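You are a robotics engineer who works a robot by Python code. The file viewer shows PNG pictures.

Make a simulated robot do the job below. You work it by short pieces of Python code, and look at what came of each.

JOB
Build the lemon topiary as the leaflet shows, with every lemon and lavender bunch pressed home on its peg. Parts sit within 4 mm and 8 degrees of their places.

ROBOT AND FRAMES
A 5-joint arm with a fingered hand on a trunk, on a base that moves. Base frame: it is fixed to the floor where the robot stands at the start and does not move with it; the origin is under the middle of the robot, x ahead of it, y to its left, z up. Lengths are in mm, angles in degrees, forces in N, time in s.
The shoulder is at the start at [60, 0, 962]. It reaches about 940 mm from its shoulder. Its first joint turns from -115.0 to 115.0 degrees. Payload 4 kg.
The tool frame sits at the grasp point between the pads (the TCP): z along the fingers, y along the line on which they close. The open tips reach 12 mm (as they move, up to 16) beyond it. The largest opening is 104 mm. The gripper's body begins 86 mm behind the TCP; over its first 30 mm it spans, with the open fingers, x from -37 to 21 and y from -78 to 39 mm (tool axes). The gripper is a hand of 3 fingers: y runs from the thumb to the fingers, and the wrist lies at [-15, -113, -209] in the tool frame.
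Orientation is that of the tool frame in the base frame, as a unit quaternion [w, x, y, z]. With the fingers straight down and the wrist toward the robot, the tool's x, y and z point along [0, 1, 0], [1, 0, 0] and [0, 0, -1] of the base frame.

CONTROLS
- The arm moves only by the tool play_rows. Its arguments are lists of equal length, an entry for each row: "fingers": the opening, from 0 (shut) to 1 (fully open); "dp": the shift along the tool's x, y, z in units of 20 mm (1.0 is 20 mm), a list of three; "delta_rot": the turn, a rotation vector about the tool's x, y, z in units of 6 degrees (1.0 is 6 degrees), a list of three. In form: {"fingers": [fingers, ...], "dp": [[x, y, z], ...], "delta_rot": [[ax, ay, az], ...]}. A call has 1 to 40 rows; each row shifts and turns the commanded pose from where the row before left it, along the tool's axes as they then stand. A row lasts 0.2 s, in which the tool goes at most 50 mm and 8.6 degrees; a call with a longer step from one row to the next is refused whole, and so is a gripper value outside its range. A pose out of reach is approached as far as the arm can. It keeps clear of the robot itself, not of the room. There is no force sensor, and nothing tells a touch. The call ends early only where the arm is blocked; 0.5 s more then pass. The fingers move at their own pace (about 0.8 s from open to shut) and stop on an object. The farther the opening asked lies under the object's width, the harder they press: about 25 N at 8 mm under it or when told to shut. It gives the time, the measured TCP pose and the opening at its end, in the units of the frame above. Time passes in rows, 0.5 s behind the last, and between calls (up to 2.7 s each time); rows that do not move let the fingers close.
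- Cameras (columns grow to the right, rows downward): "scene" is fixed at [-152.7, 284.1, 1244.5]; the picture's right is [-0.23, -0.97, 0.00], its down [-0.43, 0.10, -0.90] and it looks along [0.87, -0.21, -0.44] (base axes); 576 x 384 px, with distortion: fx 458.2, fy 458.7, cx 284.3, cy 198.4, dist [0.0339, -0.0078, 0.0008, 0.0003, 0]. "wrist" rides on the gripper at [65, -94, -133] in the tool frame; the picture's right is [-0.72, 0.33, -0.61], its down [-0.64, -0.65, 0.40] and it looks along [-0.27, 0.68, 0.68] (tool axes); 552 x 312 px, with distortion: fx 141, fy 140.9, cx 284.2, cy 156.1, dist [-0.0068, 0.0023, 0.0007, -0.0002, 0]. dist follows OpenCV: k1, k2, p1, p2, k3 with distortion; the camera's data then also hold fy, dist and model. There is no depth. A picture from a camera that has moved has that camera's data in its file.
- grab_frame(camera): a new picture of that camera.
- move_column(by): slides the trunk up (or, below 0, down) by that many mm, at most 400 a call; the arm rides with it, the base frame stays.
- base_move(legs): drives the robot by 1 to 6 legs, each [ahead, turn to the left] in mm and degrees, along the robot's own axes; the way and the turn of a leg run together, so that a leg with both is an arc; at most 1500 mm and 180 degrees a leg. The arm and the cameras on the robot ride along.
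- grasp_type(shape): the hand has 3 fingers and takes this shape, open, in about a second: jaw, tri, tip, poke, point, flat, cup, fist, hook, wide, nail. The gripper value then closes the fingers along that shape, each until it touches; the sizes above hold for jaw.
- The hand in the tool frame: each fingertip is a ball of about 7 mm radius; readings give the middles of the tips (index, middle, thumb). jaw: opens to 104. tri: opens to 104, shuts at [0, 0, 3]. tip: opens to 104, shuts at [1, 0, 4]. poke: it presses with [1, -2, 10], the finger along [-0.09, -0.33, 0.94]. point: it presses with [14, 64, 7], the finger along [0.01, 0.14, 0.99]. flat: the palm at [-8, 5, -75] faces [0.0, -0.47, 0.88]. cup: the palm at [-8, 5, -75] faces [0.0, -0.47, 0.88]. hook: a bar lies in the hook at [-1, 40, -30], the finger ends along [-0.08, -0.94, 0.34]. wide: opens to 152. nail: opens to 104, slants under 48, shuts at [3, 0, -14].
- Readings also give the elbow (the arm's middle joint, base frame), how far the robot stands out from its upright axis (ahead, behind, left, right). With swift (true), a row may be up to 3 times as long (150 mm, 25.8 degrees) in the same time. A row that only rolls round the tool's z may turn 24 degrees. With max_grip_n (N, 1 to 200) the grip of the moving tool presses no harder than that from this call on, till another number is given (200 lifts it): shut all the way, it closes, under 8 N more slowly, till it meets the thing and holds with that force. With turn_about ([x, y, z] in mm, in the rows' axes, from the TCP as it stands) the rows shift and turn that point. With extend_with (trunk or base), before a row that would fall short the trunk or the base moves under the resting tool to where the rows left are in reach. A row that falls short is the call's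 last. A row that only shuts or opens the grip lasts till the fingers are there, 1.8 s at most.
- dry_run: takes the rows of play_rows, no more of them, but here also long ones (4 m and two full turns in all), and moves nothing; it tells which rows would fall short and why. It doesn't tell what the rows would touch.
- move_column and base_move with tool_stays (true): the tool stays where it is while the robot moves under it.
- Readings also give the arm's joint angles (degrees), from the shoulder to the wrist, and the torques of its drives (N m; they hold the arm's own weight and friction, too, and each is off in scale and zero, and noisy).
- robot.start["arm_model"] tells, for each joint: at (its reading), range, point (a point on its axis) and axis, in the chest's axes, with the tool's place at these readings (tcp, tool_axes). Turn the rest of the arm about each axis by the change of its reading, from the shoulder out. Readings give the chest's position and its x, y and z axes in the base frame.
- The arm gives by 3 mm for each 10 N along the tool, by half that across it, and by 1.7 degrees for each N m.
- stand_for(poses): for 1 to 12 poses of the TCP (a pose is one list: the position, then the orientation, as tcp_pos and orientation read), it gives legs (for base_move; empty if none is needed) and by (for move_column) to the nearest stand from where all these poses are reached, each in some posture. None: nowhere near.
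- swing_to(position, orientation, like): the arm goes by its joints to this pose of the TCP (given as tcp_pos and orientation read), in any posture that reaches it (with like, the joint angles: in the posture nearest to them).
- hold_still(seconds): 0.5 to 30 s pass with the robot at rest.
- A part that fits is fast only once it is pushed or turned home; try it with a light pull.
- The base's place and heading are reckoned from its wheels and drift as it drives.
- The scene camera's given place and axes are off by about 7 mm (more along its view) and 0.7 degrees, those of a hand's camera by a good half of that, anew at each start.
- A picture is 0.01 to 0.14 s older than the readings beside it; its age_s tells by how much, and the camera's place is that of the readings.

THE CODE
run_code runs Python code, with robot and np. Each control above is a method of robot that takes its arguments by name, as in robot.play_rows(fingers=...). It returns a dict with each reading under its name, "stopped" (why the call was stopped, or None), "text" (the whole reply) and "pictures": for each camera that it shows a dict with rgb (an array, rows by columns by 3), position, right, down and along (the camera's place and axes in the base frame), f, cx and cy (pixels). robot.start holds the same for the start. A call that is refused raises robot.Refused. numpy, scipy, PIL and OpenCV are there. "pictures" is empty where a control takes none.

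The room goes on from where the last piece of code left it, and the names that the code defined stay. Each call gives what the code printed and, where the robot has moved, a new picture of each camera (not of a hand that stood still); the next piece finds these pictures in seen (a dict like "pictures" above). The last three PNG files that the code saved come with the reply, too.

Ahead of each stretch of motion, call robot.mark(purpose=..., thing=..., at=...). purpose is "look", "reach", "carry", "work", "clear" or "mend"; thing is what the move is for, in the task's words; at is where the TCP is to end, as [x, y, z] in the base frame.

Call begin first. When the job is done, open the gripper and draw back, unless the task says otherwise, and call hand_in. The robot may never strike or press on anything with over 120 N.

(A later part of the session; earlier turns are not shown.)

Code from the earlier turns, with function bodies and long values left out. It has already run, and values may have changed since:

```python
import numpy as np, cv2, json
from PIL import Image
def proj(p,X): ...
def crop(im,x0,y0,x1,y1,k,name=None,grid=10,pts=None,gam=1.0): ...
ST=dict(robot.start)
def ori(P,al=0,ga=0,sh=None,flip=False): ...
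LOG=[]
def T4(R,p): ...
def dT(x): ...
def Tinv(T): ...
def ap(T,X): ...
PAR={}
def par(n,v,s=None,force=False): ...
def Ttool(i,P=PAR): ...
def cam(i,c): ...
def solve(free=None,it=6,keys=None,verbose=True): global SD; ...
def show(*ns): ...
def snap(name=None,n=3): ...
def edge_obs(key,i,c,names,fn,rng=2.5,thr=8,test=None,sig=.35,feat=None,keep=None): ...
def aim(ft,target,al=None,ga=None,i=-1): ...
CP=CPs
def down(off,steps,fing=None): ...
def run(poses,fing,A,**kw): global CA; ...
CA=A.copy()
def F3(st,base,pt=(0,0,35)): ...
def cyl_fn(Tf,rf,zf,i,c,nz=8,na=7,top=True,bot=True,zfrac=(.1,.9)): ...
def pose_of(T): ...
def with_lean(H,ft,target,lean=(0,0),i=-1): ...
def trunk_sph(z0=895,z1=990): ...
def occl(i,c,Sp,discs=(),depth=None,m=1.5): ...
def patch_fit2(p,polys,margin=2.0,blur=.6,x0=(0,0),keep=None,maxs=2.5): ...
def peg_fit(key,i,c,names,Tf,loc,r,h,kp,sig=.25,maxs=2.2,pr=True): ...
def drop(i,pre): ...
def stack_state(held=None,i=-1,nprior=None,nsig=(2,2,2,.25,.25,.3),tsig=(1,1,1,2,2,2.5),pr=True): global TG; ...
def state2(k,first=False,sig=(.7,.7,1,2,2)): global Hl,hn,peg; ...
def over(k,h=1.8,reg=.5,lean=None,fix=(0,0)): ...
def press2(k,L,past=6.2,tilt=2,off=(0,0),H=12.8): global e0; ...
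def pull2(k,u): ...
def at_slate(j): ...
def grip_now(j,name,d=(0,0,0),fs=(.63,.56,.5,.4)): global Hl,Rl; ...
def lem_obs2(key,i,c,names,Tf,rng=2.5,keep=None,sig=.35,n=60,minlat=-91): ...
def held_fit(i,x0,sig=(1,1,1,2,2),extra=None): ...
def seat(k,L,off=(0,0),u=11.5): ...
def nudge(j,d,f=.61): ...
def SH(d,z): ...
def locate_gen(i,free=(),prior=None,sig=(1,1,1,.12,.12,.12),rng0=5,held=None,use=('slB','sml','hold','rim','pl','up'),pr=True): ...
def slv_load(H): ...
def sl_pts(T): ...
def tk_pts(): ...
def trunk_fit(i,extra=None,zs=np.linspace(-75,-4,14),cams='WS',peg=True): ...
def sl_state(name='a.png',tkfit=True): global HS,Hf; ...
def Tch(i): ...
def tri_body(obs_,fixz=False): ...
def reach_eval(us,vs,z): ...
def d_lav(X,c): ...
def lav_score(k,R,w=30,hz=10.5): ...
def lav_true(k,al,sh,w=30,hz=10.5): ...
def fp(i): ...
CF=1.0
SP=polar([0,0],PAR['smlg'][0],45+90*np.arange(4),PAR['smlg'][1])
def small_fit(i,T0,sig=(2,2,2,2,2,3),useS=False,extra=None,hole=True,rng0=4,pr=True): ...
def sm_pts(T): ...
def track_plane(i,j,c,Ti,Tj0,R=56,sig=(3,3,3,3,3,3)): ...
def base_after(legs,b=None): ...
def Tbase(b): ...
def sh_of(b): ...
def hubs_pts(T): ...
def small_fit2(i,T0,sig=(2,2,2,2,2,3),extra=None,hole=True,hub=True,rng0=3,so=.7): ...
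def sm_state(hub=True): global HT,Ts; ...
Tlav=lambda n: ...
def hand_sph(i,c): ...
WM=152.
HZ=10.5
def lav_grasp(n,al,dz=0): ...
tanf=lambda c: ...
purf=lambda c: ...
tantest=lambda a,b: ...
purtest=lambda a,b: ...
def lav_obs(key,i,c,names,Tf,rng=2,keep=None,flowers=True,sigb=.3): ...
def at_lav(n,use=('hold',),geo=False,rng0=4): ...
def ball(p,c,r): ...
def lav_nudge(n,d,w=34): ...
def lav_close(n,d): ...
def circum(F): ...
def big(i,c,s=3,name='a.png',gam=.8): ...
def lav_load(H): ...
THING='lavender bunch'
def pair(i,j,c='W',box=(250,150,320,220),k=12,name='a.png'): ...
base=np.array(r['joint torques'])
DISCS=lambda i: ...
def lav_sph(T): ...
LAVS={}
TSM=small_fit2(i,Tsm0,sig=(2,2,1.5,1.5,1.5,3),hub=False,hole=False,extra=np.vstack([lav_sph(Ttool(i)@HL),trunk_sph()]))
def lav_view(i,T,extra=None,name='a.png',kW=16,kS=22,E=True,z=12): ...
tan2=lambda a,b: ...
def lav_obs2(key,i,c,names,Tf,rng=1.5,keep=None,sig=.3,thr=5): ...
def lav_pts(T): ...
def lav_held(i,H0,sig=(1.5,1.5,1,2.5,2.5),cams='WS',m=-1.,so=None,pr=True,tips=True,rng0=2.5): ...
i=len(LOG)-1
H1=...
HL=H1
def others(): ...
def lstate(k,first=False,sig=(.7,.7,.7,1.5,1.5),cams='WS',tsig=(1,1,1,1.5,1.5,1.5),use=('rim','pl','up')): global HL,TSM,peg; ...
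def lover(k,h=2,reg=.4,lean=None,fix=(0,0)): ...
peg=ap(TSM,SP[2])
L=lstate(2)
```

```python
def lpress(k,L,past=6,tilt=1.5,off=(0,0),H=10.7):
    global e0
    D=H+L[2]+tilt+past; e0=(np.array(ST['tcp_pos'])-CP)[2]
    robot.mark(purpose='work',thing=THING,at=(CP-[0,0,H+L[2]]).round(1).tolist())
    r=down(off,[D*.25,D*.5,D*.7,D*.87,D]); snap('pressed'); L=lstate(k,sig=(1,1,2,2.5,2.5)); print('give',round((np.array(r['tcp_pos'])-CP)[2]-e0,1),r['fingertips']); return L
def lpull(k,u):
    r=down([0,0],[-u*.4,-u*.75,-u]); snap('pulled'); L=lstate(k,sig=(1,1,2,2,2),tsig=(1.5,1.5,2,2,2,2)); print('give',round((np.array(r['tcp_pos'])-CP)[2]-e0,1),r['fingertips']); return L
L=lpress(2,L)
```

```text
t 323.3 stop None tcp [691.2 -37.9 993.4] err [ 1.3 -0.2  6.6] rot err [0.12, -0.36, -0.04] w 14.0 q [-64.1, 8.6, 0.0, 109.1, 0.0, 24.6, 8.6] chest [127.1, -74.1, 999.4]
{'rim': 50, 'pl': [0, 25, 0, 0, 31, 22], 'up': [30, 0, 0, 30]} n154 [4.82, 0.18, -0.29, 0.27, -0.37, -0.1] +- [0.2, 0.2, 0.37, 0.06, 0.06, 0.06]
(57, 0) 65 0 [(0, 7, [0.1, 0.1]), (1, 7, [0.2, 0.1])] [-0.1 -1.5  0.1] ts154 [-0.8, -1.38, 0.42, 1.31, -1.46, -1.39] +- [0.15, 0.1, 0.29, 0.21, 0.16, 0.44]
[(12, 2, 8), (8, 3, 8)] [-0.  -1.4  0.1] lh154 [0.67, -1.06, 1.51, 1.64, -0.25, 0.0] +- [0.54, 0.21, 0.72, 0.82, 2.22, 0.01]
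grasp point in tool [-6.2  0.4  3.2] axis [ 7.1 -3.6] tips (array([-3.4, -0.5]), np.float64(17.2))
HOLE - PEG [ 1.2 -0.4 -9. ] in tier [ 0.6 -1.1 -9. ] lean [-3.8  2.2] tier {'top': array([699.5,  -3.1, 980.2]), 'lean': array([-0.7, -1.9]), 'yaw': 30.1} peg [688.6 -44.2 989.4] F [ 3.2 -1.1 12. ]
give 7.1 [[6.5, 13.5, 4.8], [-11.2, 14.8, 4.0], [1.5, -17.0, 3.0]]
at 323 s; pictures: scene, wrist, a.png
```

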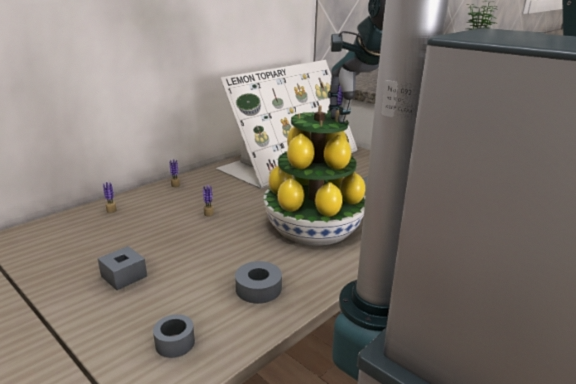

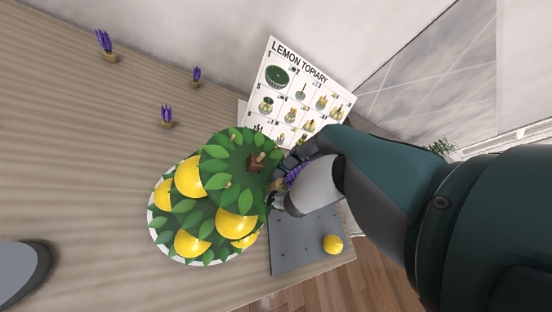

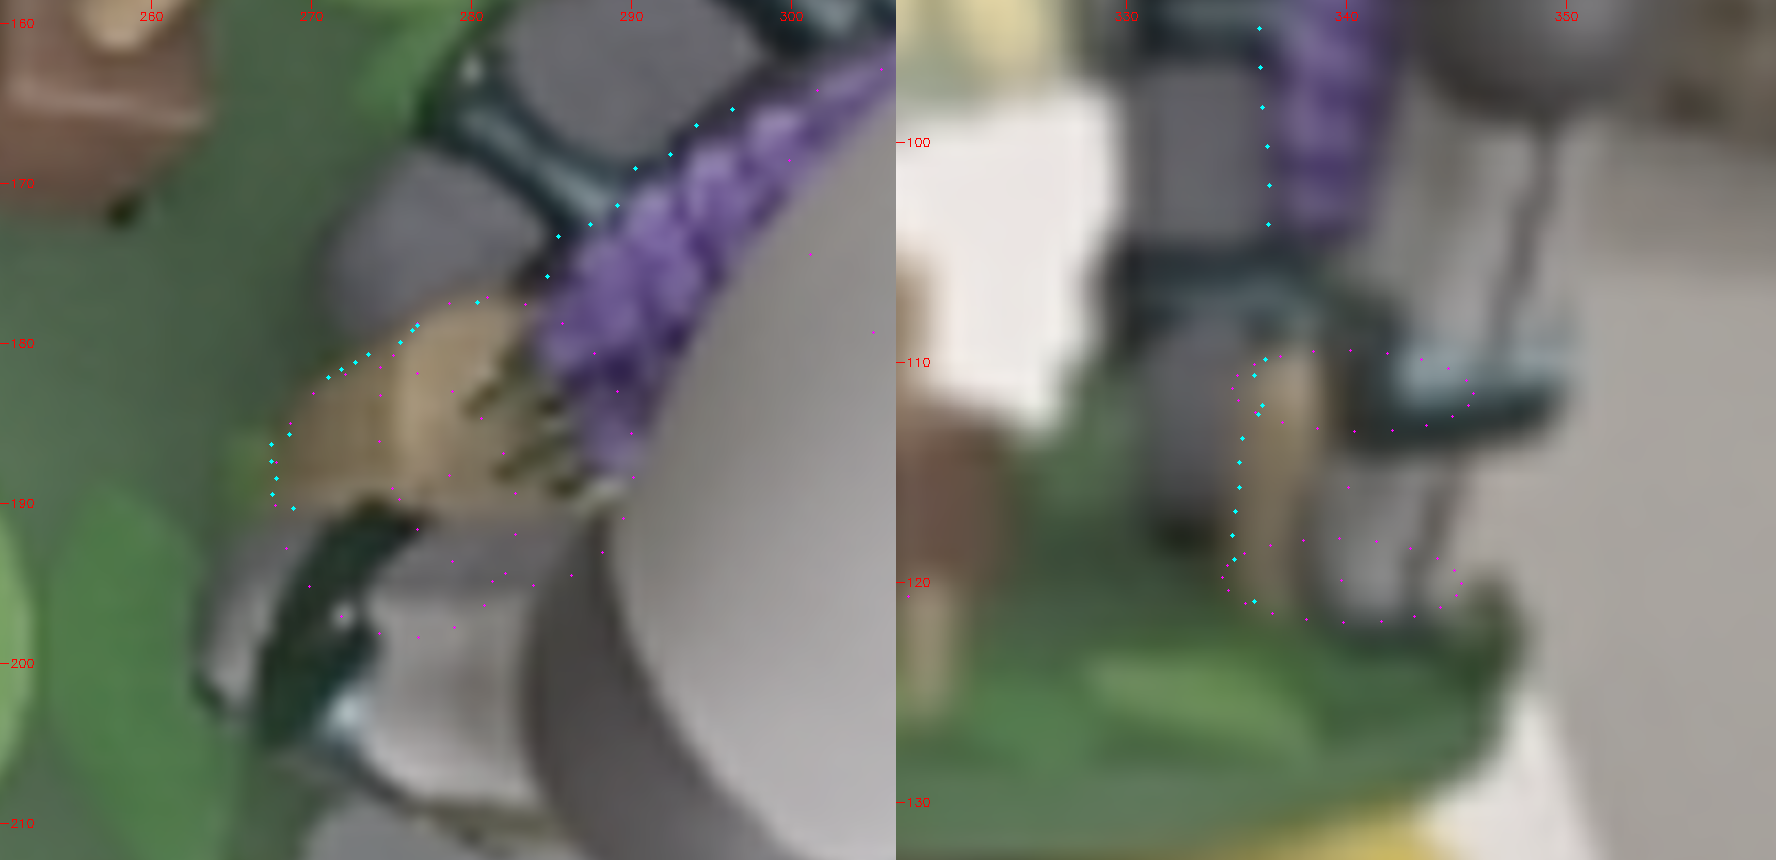

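```python
L=lpull(2,11.5)
pair(-2,-1,'S',(285,80,355,150),12,'b.png')
```

```text
t 324.2 stop None tcp [691.5 -37.1 998.5] err [1.6 0.6 0.2] rot err [0.2, 0.21, -0.06] w 13.6 q [-64.1, 8.2, 0.0, 108.3, 0.0, 26.1, 8.7] chest [129.6, -75.2, 999.5]
{'rim': 50, 'pl': [0, 25, 0, 0, 30, 22], 'up': [29, 0, 0, 30]} n155 [4.1, 1.56, -0.48, 0.25, -0.43, -0.11] +- [0.2, 0.2, 0.38, 0.06, 0.06, 0.07]
(57, 0) 70 0 [(0, 7, [-0.0, 0.1]), (1, 7, [0.1, 0.2]), (3, 7, [-0.1, -0.4])] [ 0.1 -1.2 -0.1] ts155 [0.57, 0.48, -0.19, -0.79, 1.24, 1.43] +- [0.15, 0.1, 0.3, 0.19, 0.15, 0.39]
[(13, 2, 8), (10, 3, 8)] [-0.  -1.5 -0. ] lh155 [-0.18, 0.02, 0.14, 3.16, 0.88, -0.0] +- [0.49, 0.17, 0.61, 0.7, 1.78, 0.01]
grasp point in tool [-6.   0.3  3.1] axis [ 4.  -4.8] tips (array([-3.3,  0.6]), np.float64(16.3))
HOLE - PEG [ 0.7 -0.3 -4.7] in tier [ 0.4 -0.6 -4.7] lean [-4.6 -0.8] tier {'top': array([699.8,  -2.4, 980. ]), 'lean': array([-0. , -0.5]), 'yaw': 31.6} peg [690.  -43.6 990.3] F [ 0.4 -0.8 -0.2]
give 0.7 [[6.5, 13.5, 4.8], [-11.2, 14.8, 4.0], [1.3, -15.0, 2.4]]
at 324 s; pictures: scene, wrist, a.png, b.png
```

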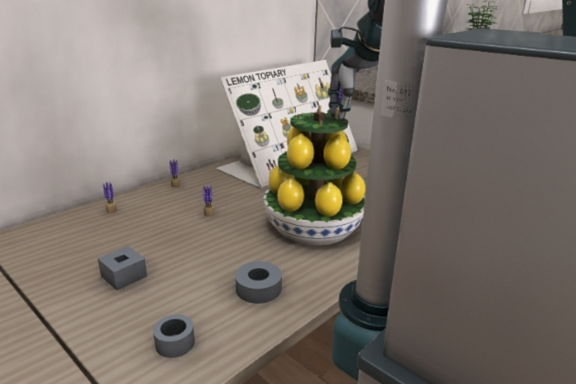

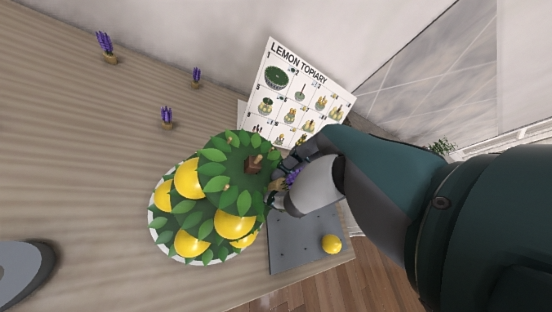

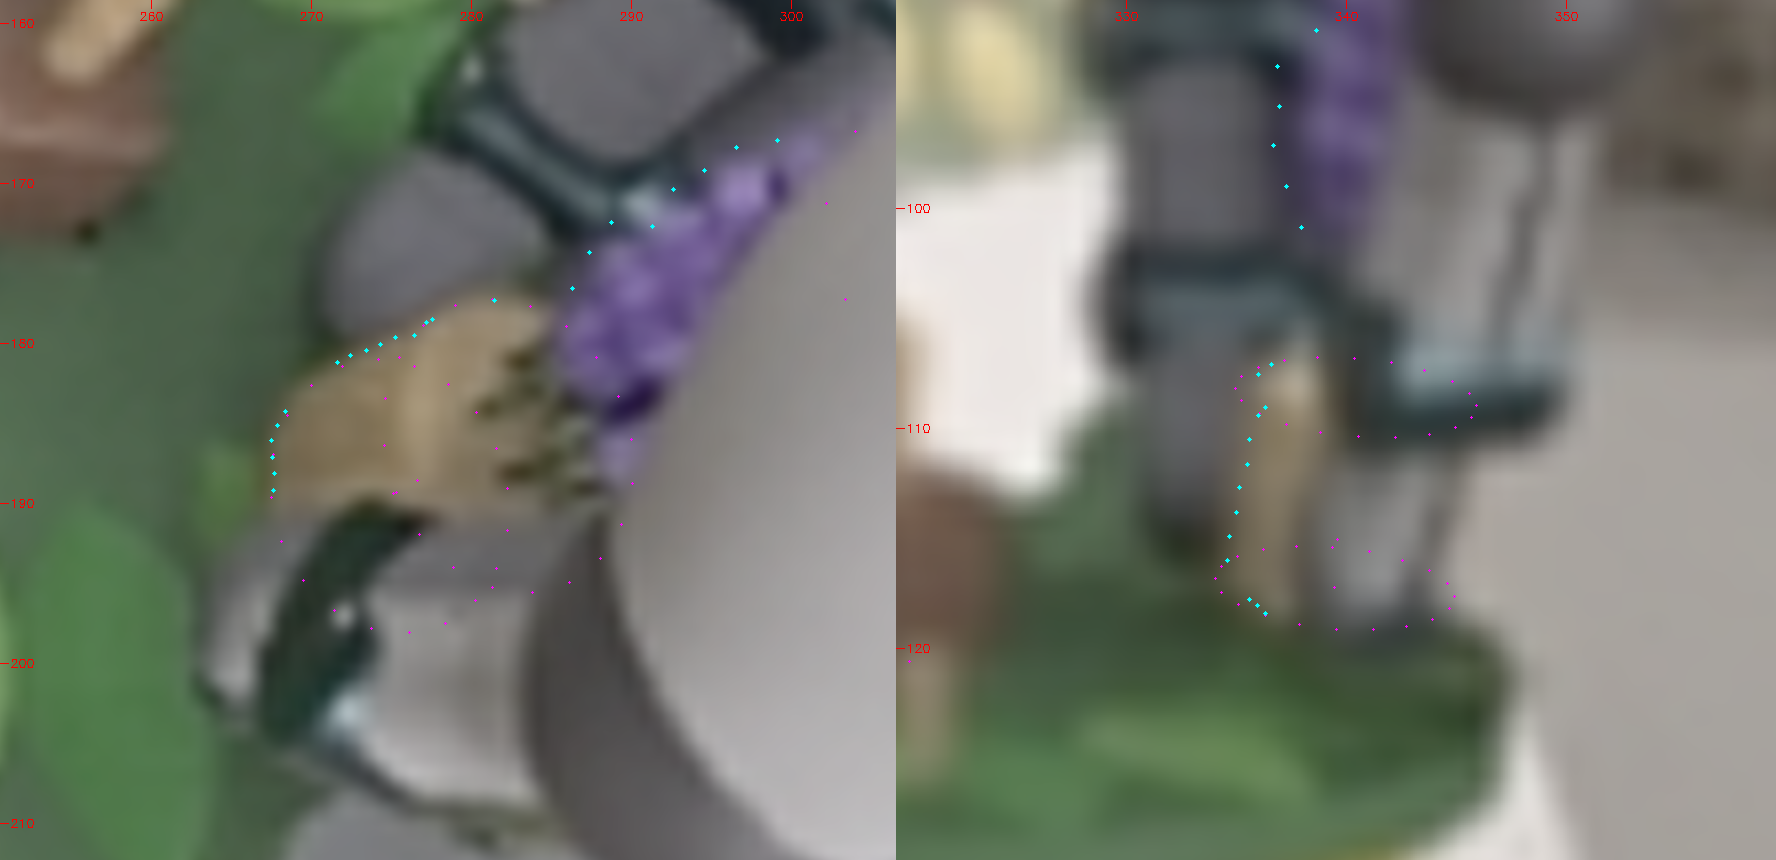

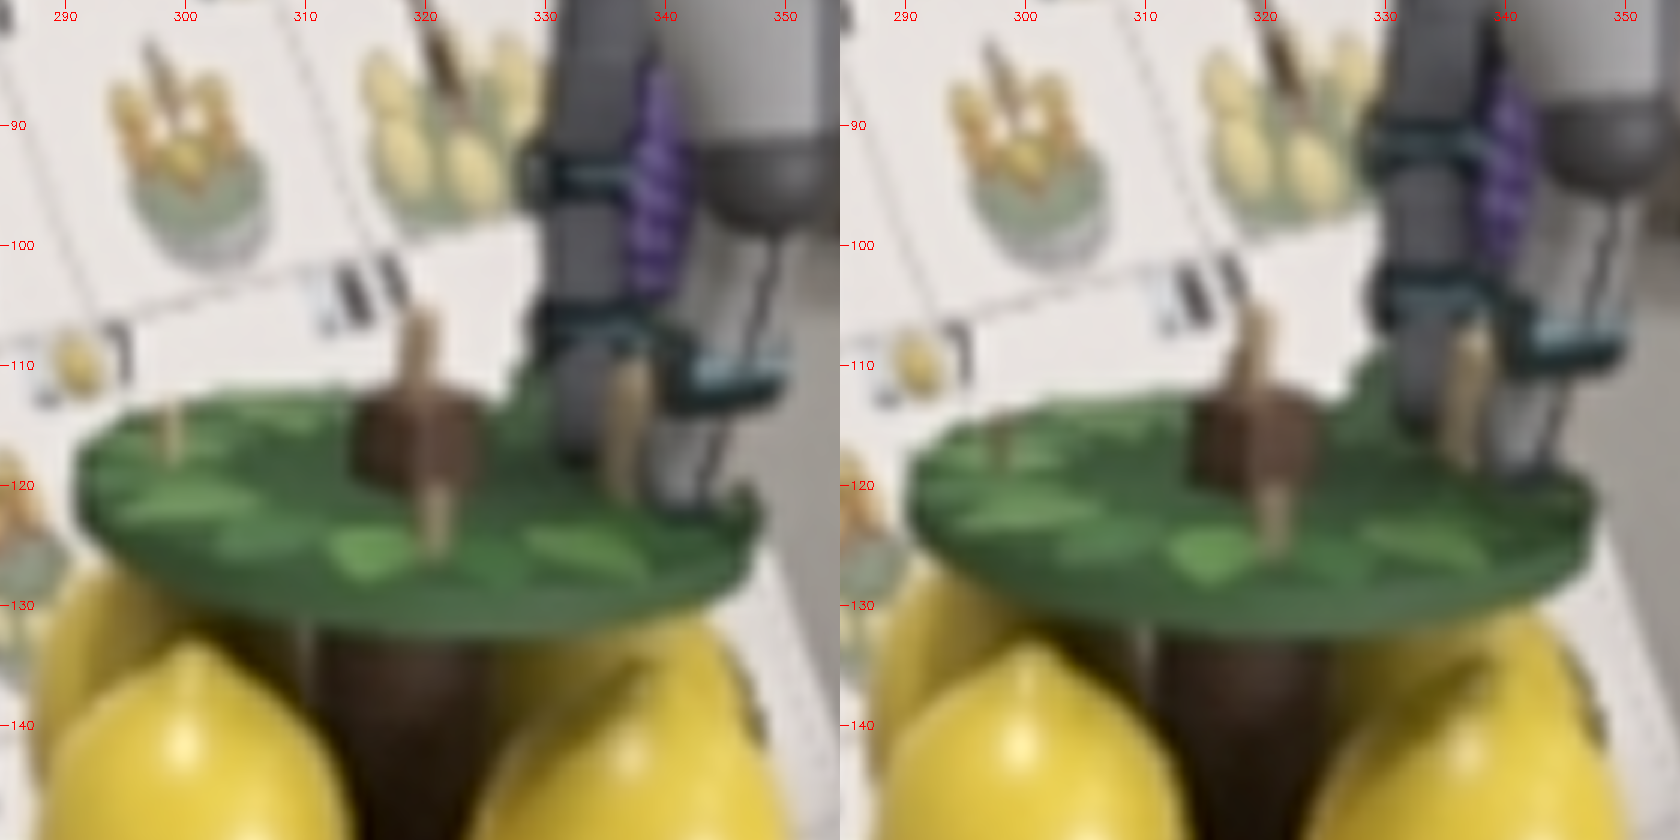

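```python
for j in (153,154,155):
    H=HL.copy()
    for it in range(2): H=lav_held(j,H,sig=(2,2,2,6,6),m=-2,so=np.array([0,-1.,0]),pr=(it==1))
    T=Ttool(j)@H; print(j,'bottom',T[:3,3],'lean',np.degrees(T[:2,2]))
    Image.open('a.png').save('v%d.png'%j)
o=[crop(LOG[j]['W'],255,150,315,205,10,gam=.75) for j in (151,152,153)]; o2=[crop(LOG[j]['W'],255,150,315,205,10,gam=.75) for j in (154,155,149)]
Image.fromarray(np.vstack([np.hstack(o),np.hstack(o2)])).save('b.png')
```

```text
[(12, 2, 8), (9, 3, 8)] [ 0. -1. -0.] lh153 [0.49, 0.14, -0.19, 0.53, -1.74, -0.0] +- [0.73, 0.23, 0.71, 1.19, 3.83, 0.01]
grasp point in tool [-4.9  0.3  4.1] axis [ 9.1 -5.6] tips (array([-2.8,  0.4]), np.float64(16.6))
153 bottom [689.9 -42.9 986.4] lean [-5.9  4.1]
[(13, 2, 8), (8, 3, 8)] [-0.  -1.1  0. ] lh154 [0.01, 0.0, -0.05, 0.1, -0.46, -0.0] +- [0.71, 0.21, 0.81, 1.12, 4.07, 0.01]
grasp point in tool [-6.4  0.5  3.1] axis [ 7.6 -5.1] tips (array([-3.4, -0.5]), np.float64(17.2))
154 bottom [690.1 -45.  980.5] lean [-5.3  2.8]
[(13, 2, 7), (10, 4, 8)] [-0.1 -1.3  0. ] lh155 [0.02, -0.0, -0.01, 0.2, 0.03, -0.0] +- [0.61, 0.16, 0.63, 0.88, 3.24, 0.01]
grasp point in tool [-6.   0.3  3. ] axis [ 3.3 -4.5] tips (array([-3.3,  0.6]), np.float64(16.3))
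155 bottom [690.6 -43.8 985.7] lean [-4.3 -1.6]
at 324 s; pictures: a.png, v155.png, b.png
```

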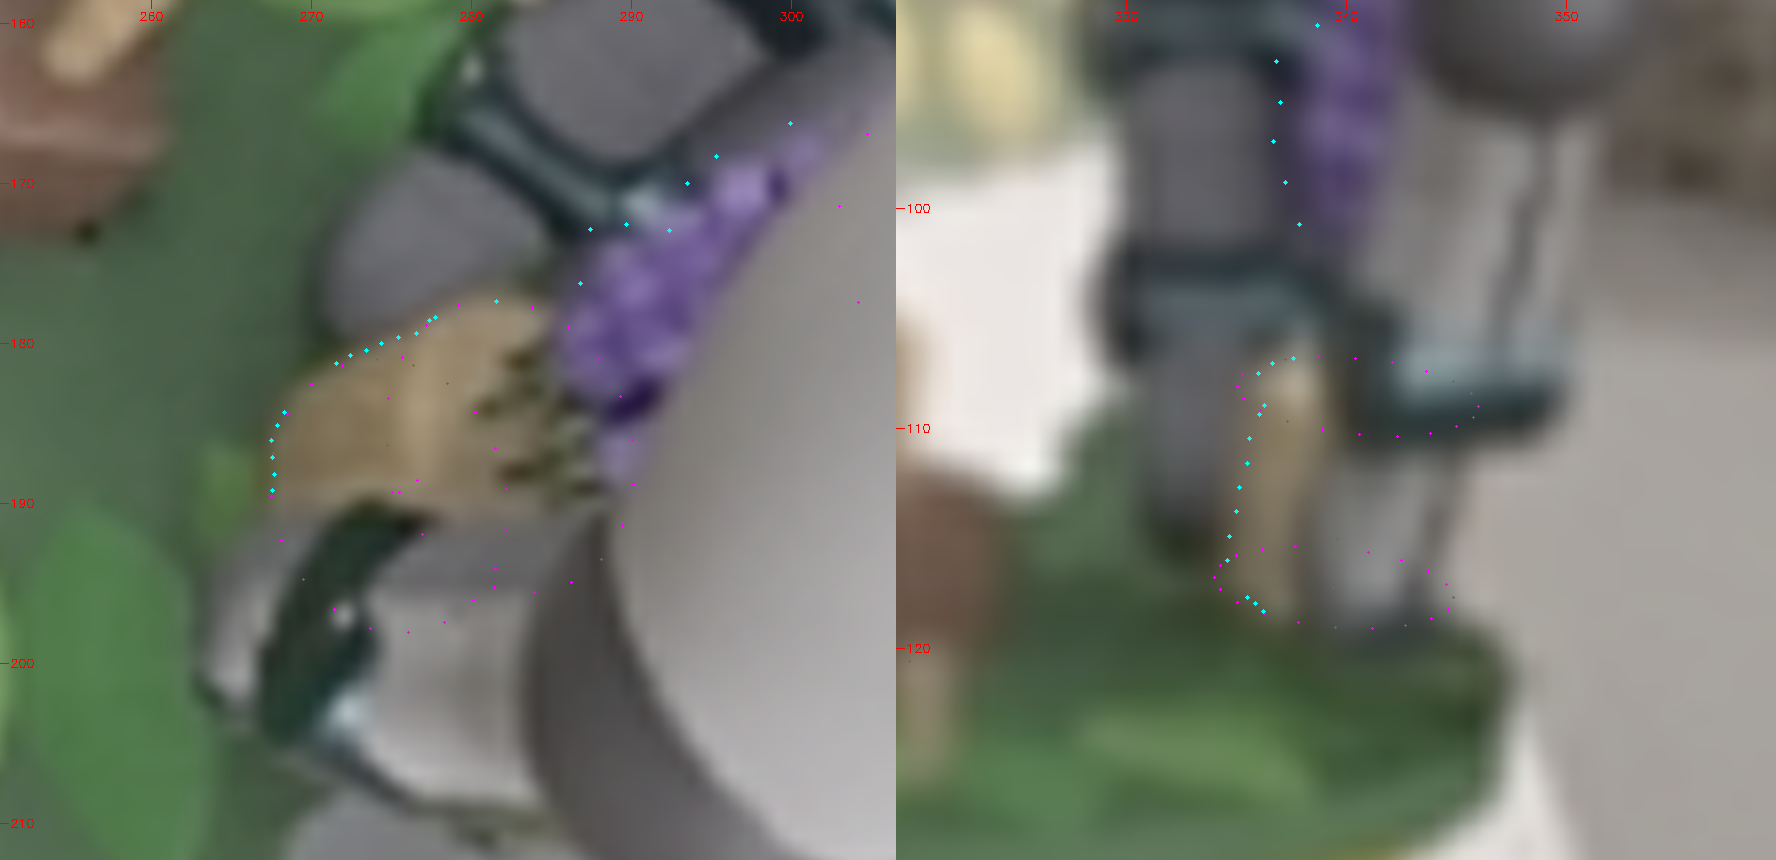

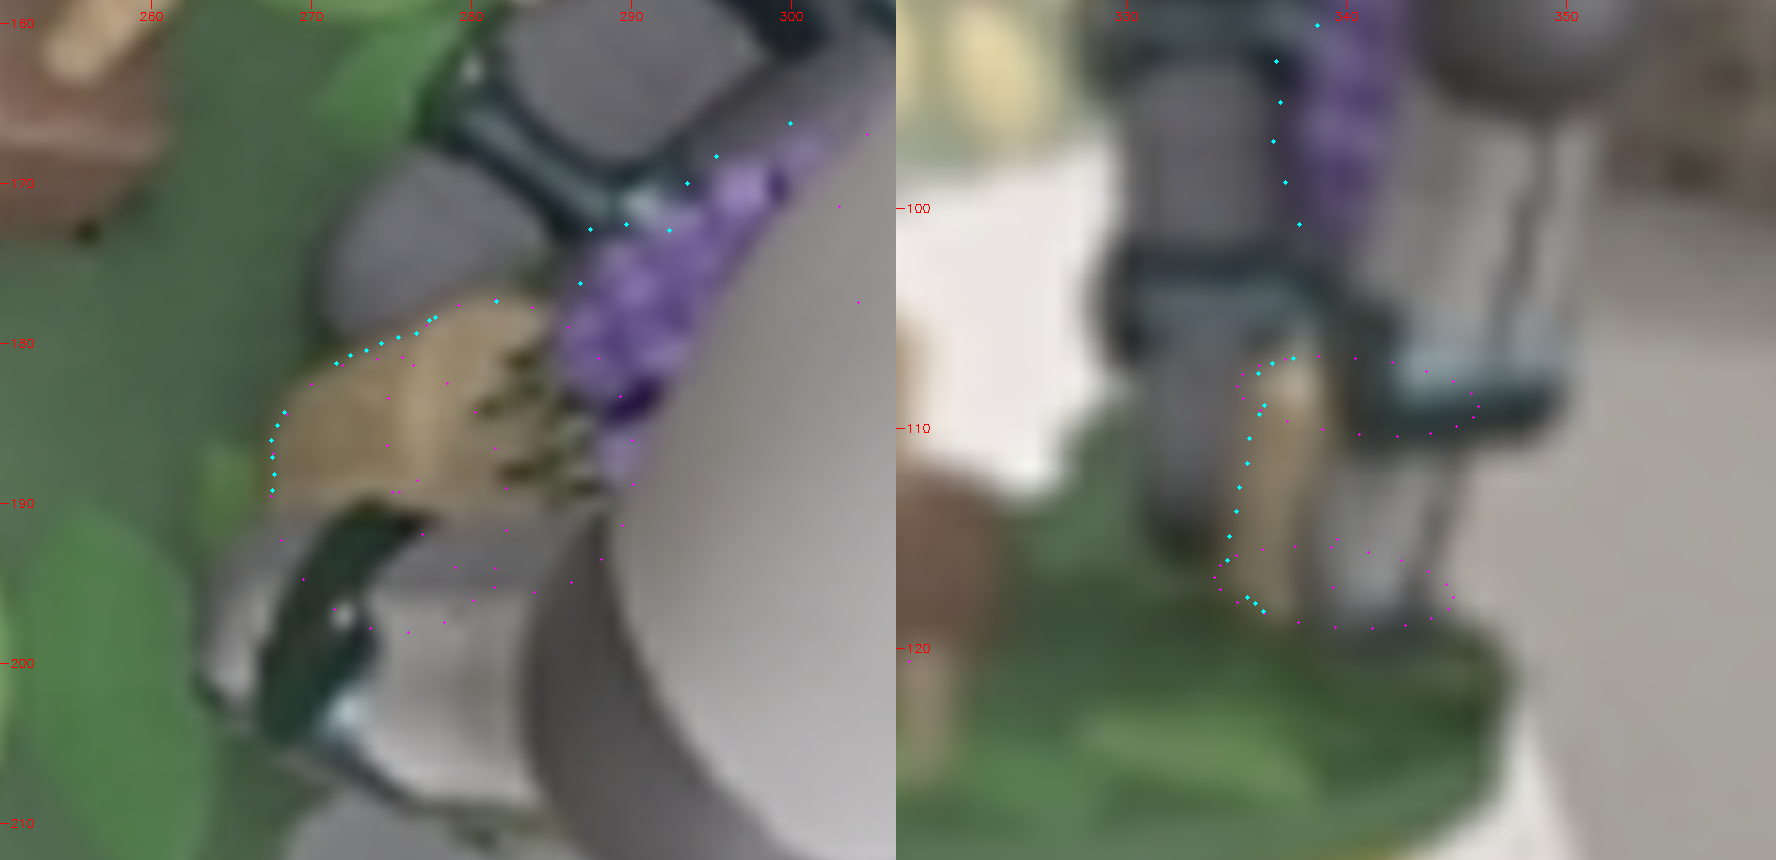

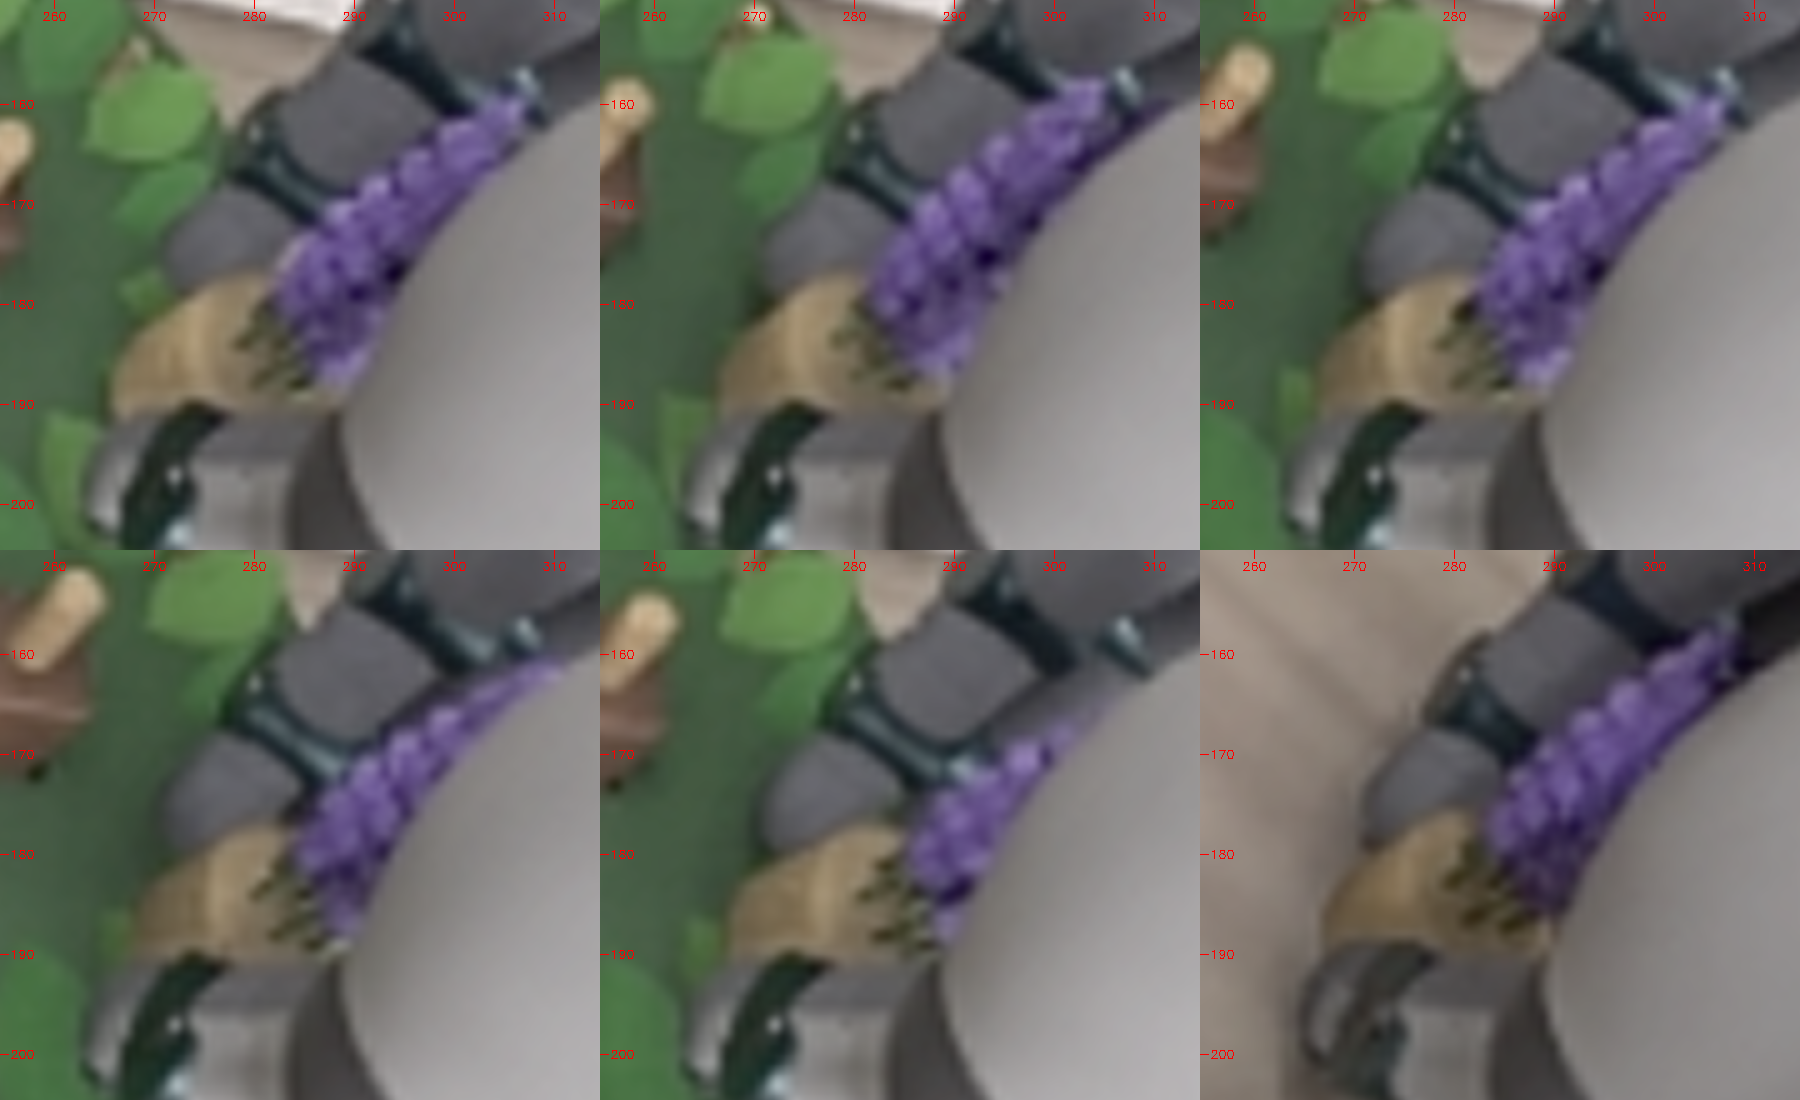

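```python
def tip_pts(j,c,so=(0,-.7,0)):
    p=cam(j,c); T=Ttool(j); out=[]
    for f in LOG[j]['st']['fingertips']:
        C=ap(T,f)+(np.array(so) if c=='S' else 0); d=C-p['position']; d/=np.linalg.norm(d); a=np.cross(d,[0,0,1]); a/=np.linalg.norm(a); b=np.cross(d,a)
        out+= [C+7*(np.cos(t)*a+np.sin(t)*b) for t in np.linspace(0,2*np.pi,24)]
    return proj(p,np.array(out))
o=[]
for j,y0 in((151,92),(154,102)):
    o.append(crop(LOG[j]['S'],324,y0,354,y0+28,30,pts=tip_pts(j,'S'),gam=.6))
Image.fromarray(np.hstack(o)).save('a.png')
o=[]
for j in(151,154):
    o.append(crop(LOG[j]['W'],255,160,300,215,18,pts=tip_pts(j,'W'),gam=.7))
Image.fromarray(np.hstack(o)).save('b.png')
for j in (151,152,153,154,155): print(j,ap(Ttool(j),np.array(LOG[j]['st']['fingertips'])))
```

```text
151 [[ 702.7  -28.9 1014.1]
 [ 703.   -46.  1012.6]
 [ 672.1  -35.2 1014.1]]
152 [[ 704.1  -30.8 1004. ]
 [ 704.3  -47.9 1002.5]
 [ 673.5  -37.  1003.9]]
153 [[703.1 -31.3 997.9]
 [703.3 -48.4 996.5]
 [672.5 -37.6 997.9]]
154 [[702.2 -31.5 990.4]
 [703.5 -49.2 989.6]
 [671.7 -36.6 991.6]]
155 [[703.1 -31.4 995.4]
 [704.3 -49.1 994.7]
 [674.6 -36.8 997.4]]
at 324 s; pictures: a.png, b.png
```

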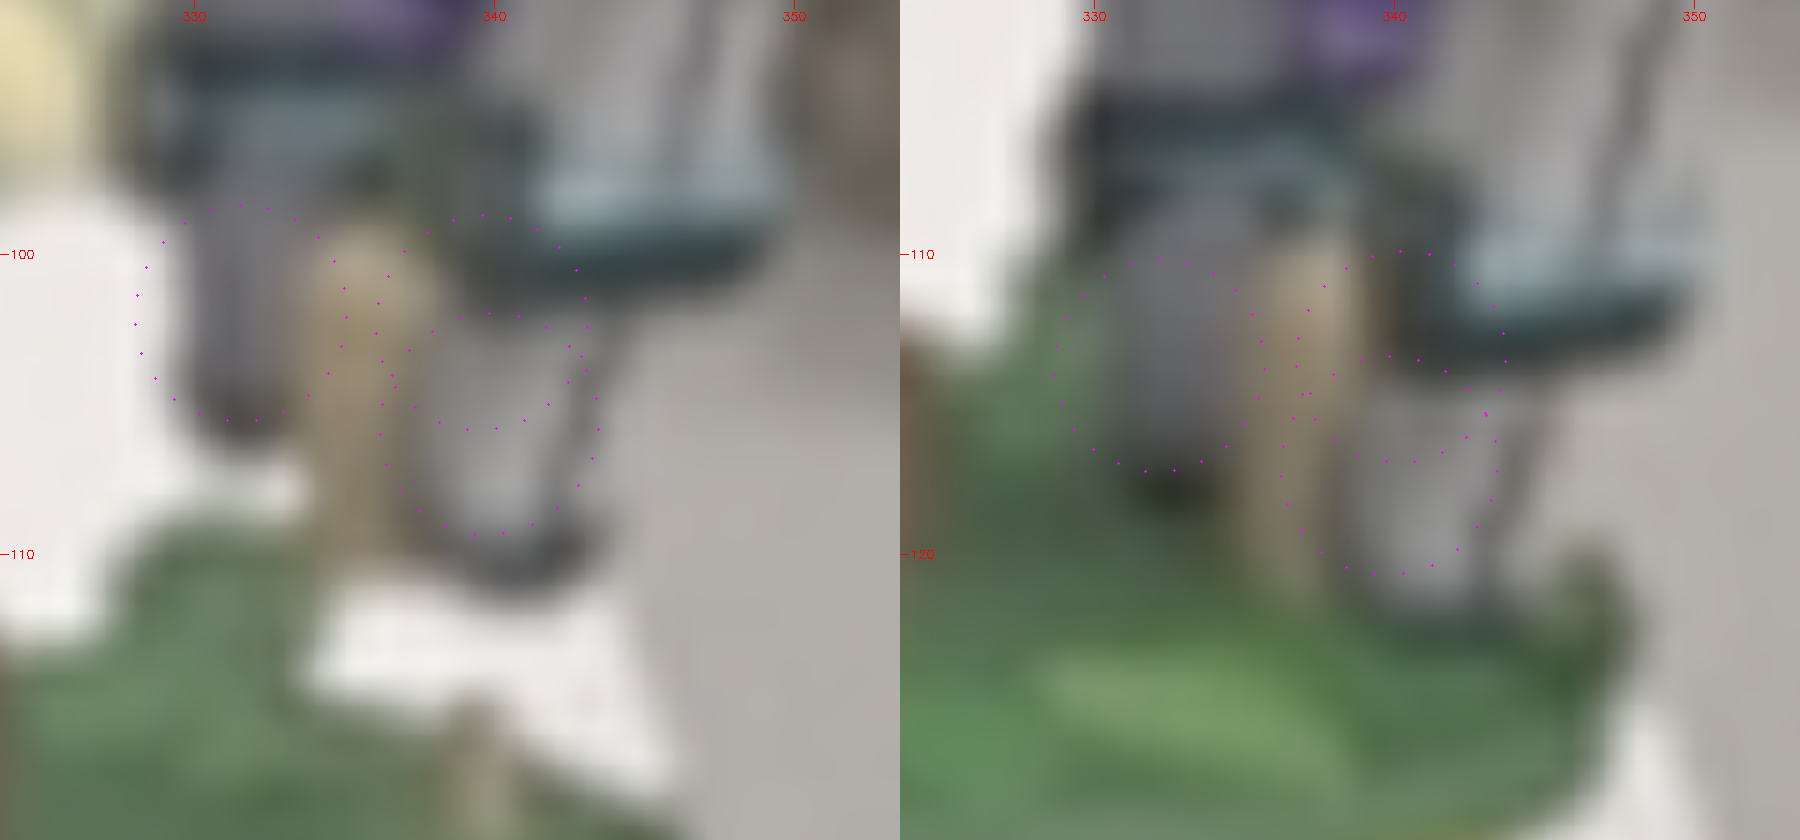

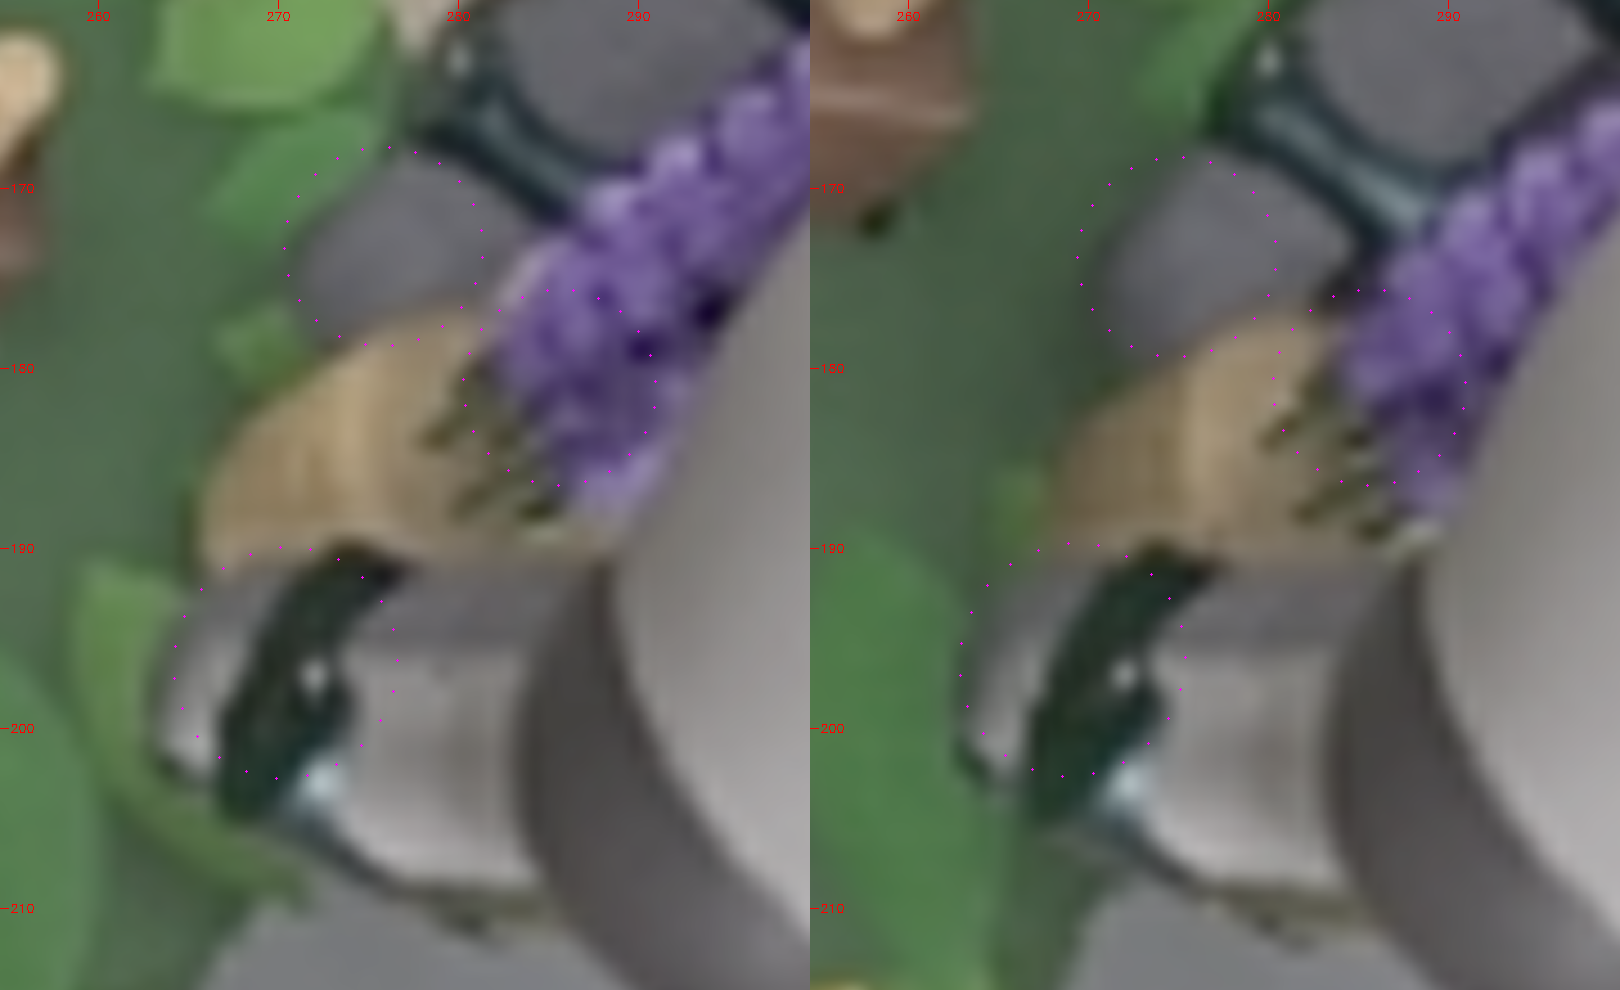

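```python
robot.mark(purpose='mend',thing=THING,at=(CP+[0,0,2]).round(1).tolist())
r=down([0,0],[0,-1,-2],fing=[24/WM,29/WM,29/WM]); print(r['fingertips']); snap('loosened on peg')
HLs=HL.copy()
i=len(LOG)-1
locate_gen(i,prior=PAR['n%d'%(i-1)].copy(),sig=(1,1,1,.08,.08,.08),use=('rim','pl','up'),held=lambda i:lav_sph(Ttool(i)@HL))
TSM=small_fit2(i,TSM,sig=(1,1,1,1.5,1.5,1.5),hub=False,hole=False,extra=np.vstack([lav_sph(Ttool(i)@HL),trunk_sph()]))
HL=Tinv(Ttool(i))@TSM@T4(np.eye(3),SP[2]-[0,0,9])
for it in range(2): HL=lav_held(i,HL,sig=(1,1,2.5,4,4),m=-2)
T=Ttool(i)@HL; print(ap(Tinv(TSM),T[:3,3])-SP[2],np.degrees(T[:2,2]),pose_of(TSM))
```

```text
t 325.3 stop None tcp [691.1 -37.4 999.1] err [ 1.2  0.3 -1.2] rot err [0.2, 0.21, -0.21] w 27.0 q [-64.1, 8.1, 0.0, 108.3, 0.0, 26.1, 8.7] chest [129.6, -75.2, 999.6]
[[6.4, 21.6, 3.6], [-11.6, 22.6, 4.4], [0.2, -23.5, 3.5]]
{'rim': 48, 'pl': [0, 25, 0, 0, 30, 23], 'up': [29, 0, 0, 30]} n156 [4.69, 1.19, -0.59, 0.26, -0.45, -0.1] +- [0.21, 0.2, 0.38, 0.06, 0.06, 0.07]
(54, 0) 68 0 [(0, 7, [0.0, -0.2]), (1, 7, [-0.2, -0.0]), (3, 7, [-0.2, -0.3])] [ 0.1 -1.2  0.2] ts156 [0.52, 0.51, -0.42, -0.47, 0.23, -0.03] +- [0.16, 0.1, 0.31, 0.2, 0.16, 0.39]
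[(24, 4, 9), (13, 3, 8)] [-0.  -1.7  0.4] lh156 [0.23, 0.35, 0.81, -1.73, 0.64, -0.0] +- [0.25, 0.41, 0.54, 2.15, 1.57, 0.01]
grasp point in tool [-5.4  0.9  7.9] axis [ 6.7 -0.7] tips (array([-3.8,  0. ]), np.float64(23.9))
[(24, 4, 9), (13, 3, 8)] [-0.1 -1.8  0.4] lh156 [-0.06, 0.11, 0.07, -1.0, -0.76, -0.0] +- [0.26, 0.4, 0.55, 2.15, 1.58, 0.01]
grasp point in tool [-5.4  0.8  7.9] axis [ 7.1 -1.9] tips (array([-3.8,  0. ]), np.float64(23.9))
[ 0.2 -0.  -8.1] [-1.6  2.2] {'top': array([700. ,  -1.7, 979.6]), 'lean': array([-0.1, -0. ]), 'yaw': 31.5}
at 325 s; pictures: scene, wrist, a.png
```

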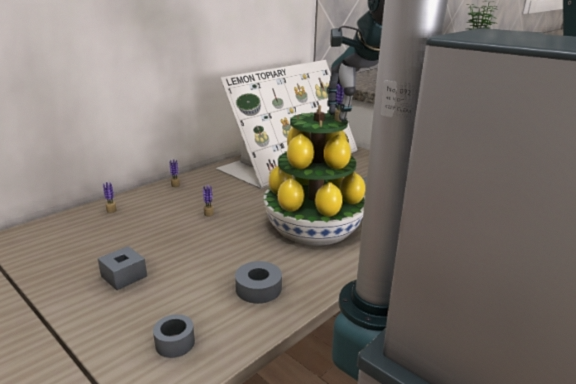

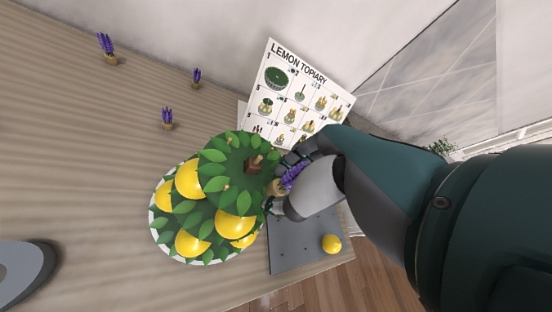

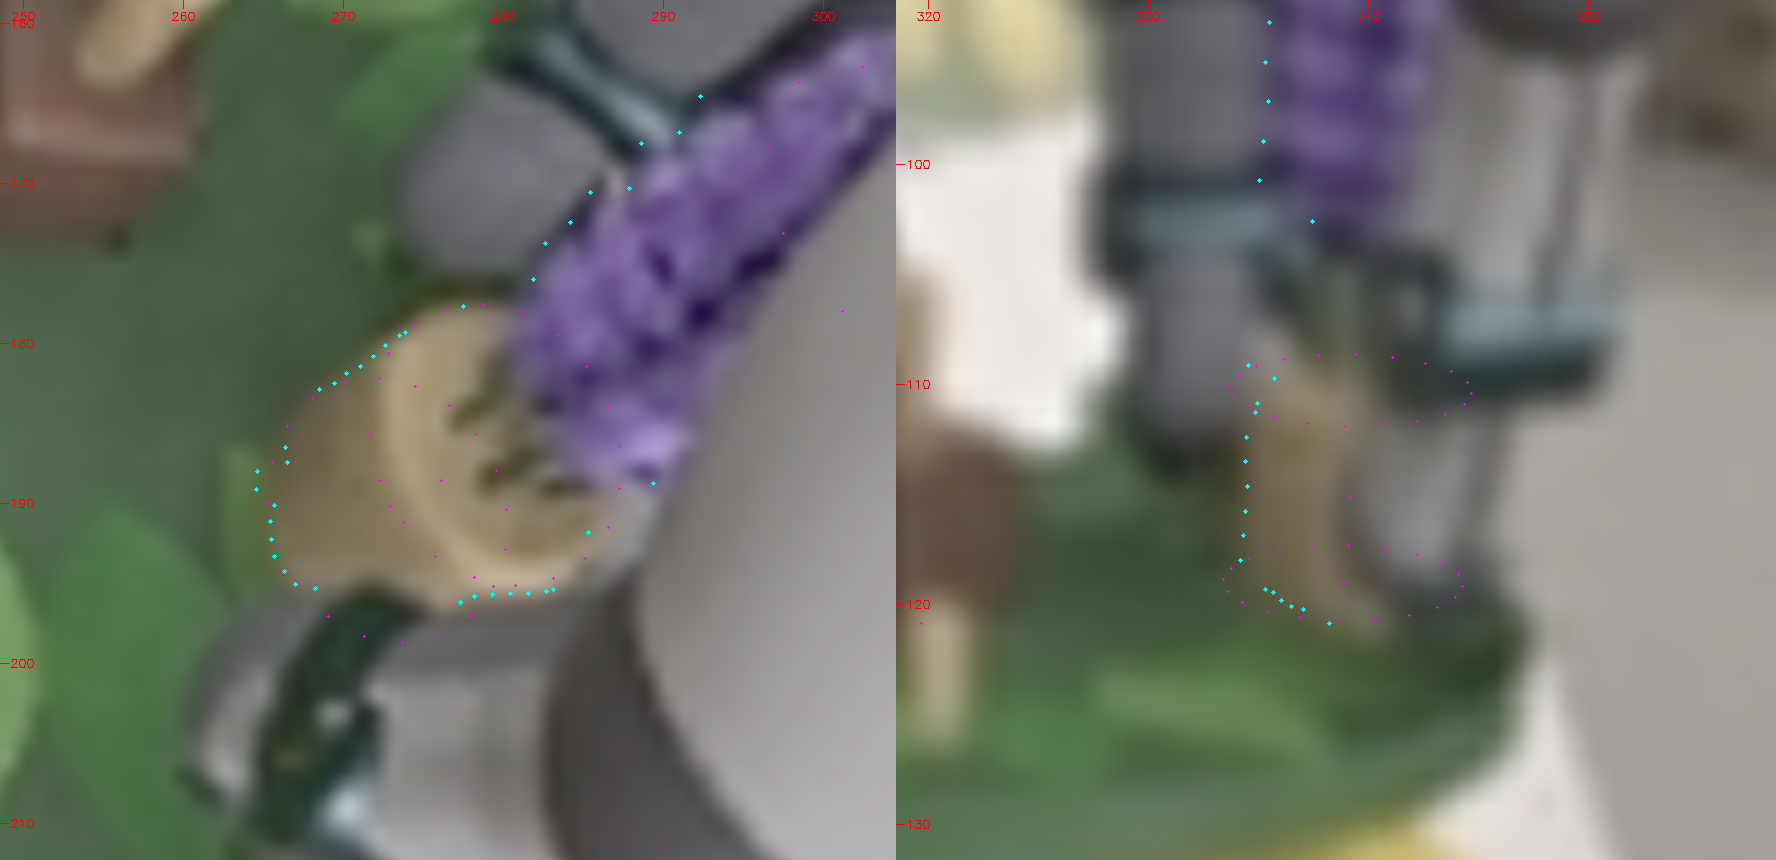

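```python
r=down([0,0],[-1.2,-1.8,-1.8,-1.8],fing=[26/WM,21/WM,15/WM,11.5/WM]); print(r['fingertips'],r['grip_width']); snap('regripped on peg')
HL=T4(np.eye(3),[0,0,1.5])@HL
L=lstate(2,sig=(1.5,1.5,1.5,3,3))
```

```text
t 327.0 stop None tcp [ 688.9  -36.8 1002.8] err [-1.   0.9  0.7] rot err [0.2, 0.21, -0.21] w 15.0 q [-64.1, 7.7, 0.0, 108.3, 0.0, 26.5, 8.7] chest [129.6, -75.1, 999.6]
[[5.9, 4.5, 0.3], [-12.1, 16.8, 4.2], [2.9, -4.5, -1.3]] 15.0
{'rim': 52, 'pl': [0, 25, 0, 0, 30, 19], 'up': [7, 0, 0, 10]} n157 [3.9, 1.17, -0.4, 0.25, -0.51, -0.15] +- [0.27, 0.23, 0.46, 0.07, 0.07, 0.07]
(59, 0) 63 0 [(0, 7, [0.1, -0.2]), (1, 7, [-0.1, 0.1]), (3, 7, [-0.2, -0.2])] [-0.1 -1.4 -0.1] ts157 [-3.55, -4.45, 1.13, 2.02, -1.71, 0.21] +- [0.13, 0.11, 0.27, 0.23, 0.16, 0.4]
[(0, 0, 0), (18, 3, 0)] [-0.3 -1.6 -0.2] lh157 [-3.79, -2.14, -2.0, -0.69, -1.12, 0.0] +- [0.93, 1.17, 0.63, 2.37, 2.31, 0.01]
grasp point in tool [-9.4 -1.3 11. ] axis [ 7.1 -3.2] tips (array([-7.6,  4. ]), np.float64(13.5))
HOLE - PEG [-2.2  2.4 -7.6] in tier [-0.9  2.9 -7.7] lean [-3.   2.3] tier {'top': array([699.3,  -7.4, 980.7]), 'lean': array([-0.5, -2.6]), 'yaw': 31.7} peg [689.5 -48.9 989.4] F [1.2 0.  0.6]
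at 327 s; pictures: scene, wrist, a.png
```

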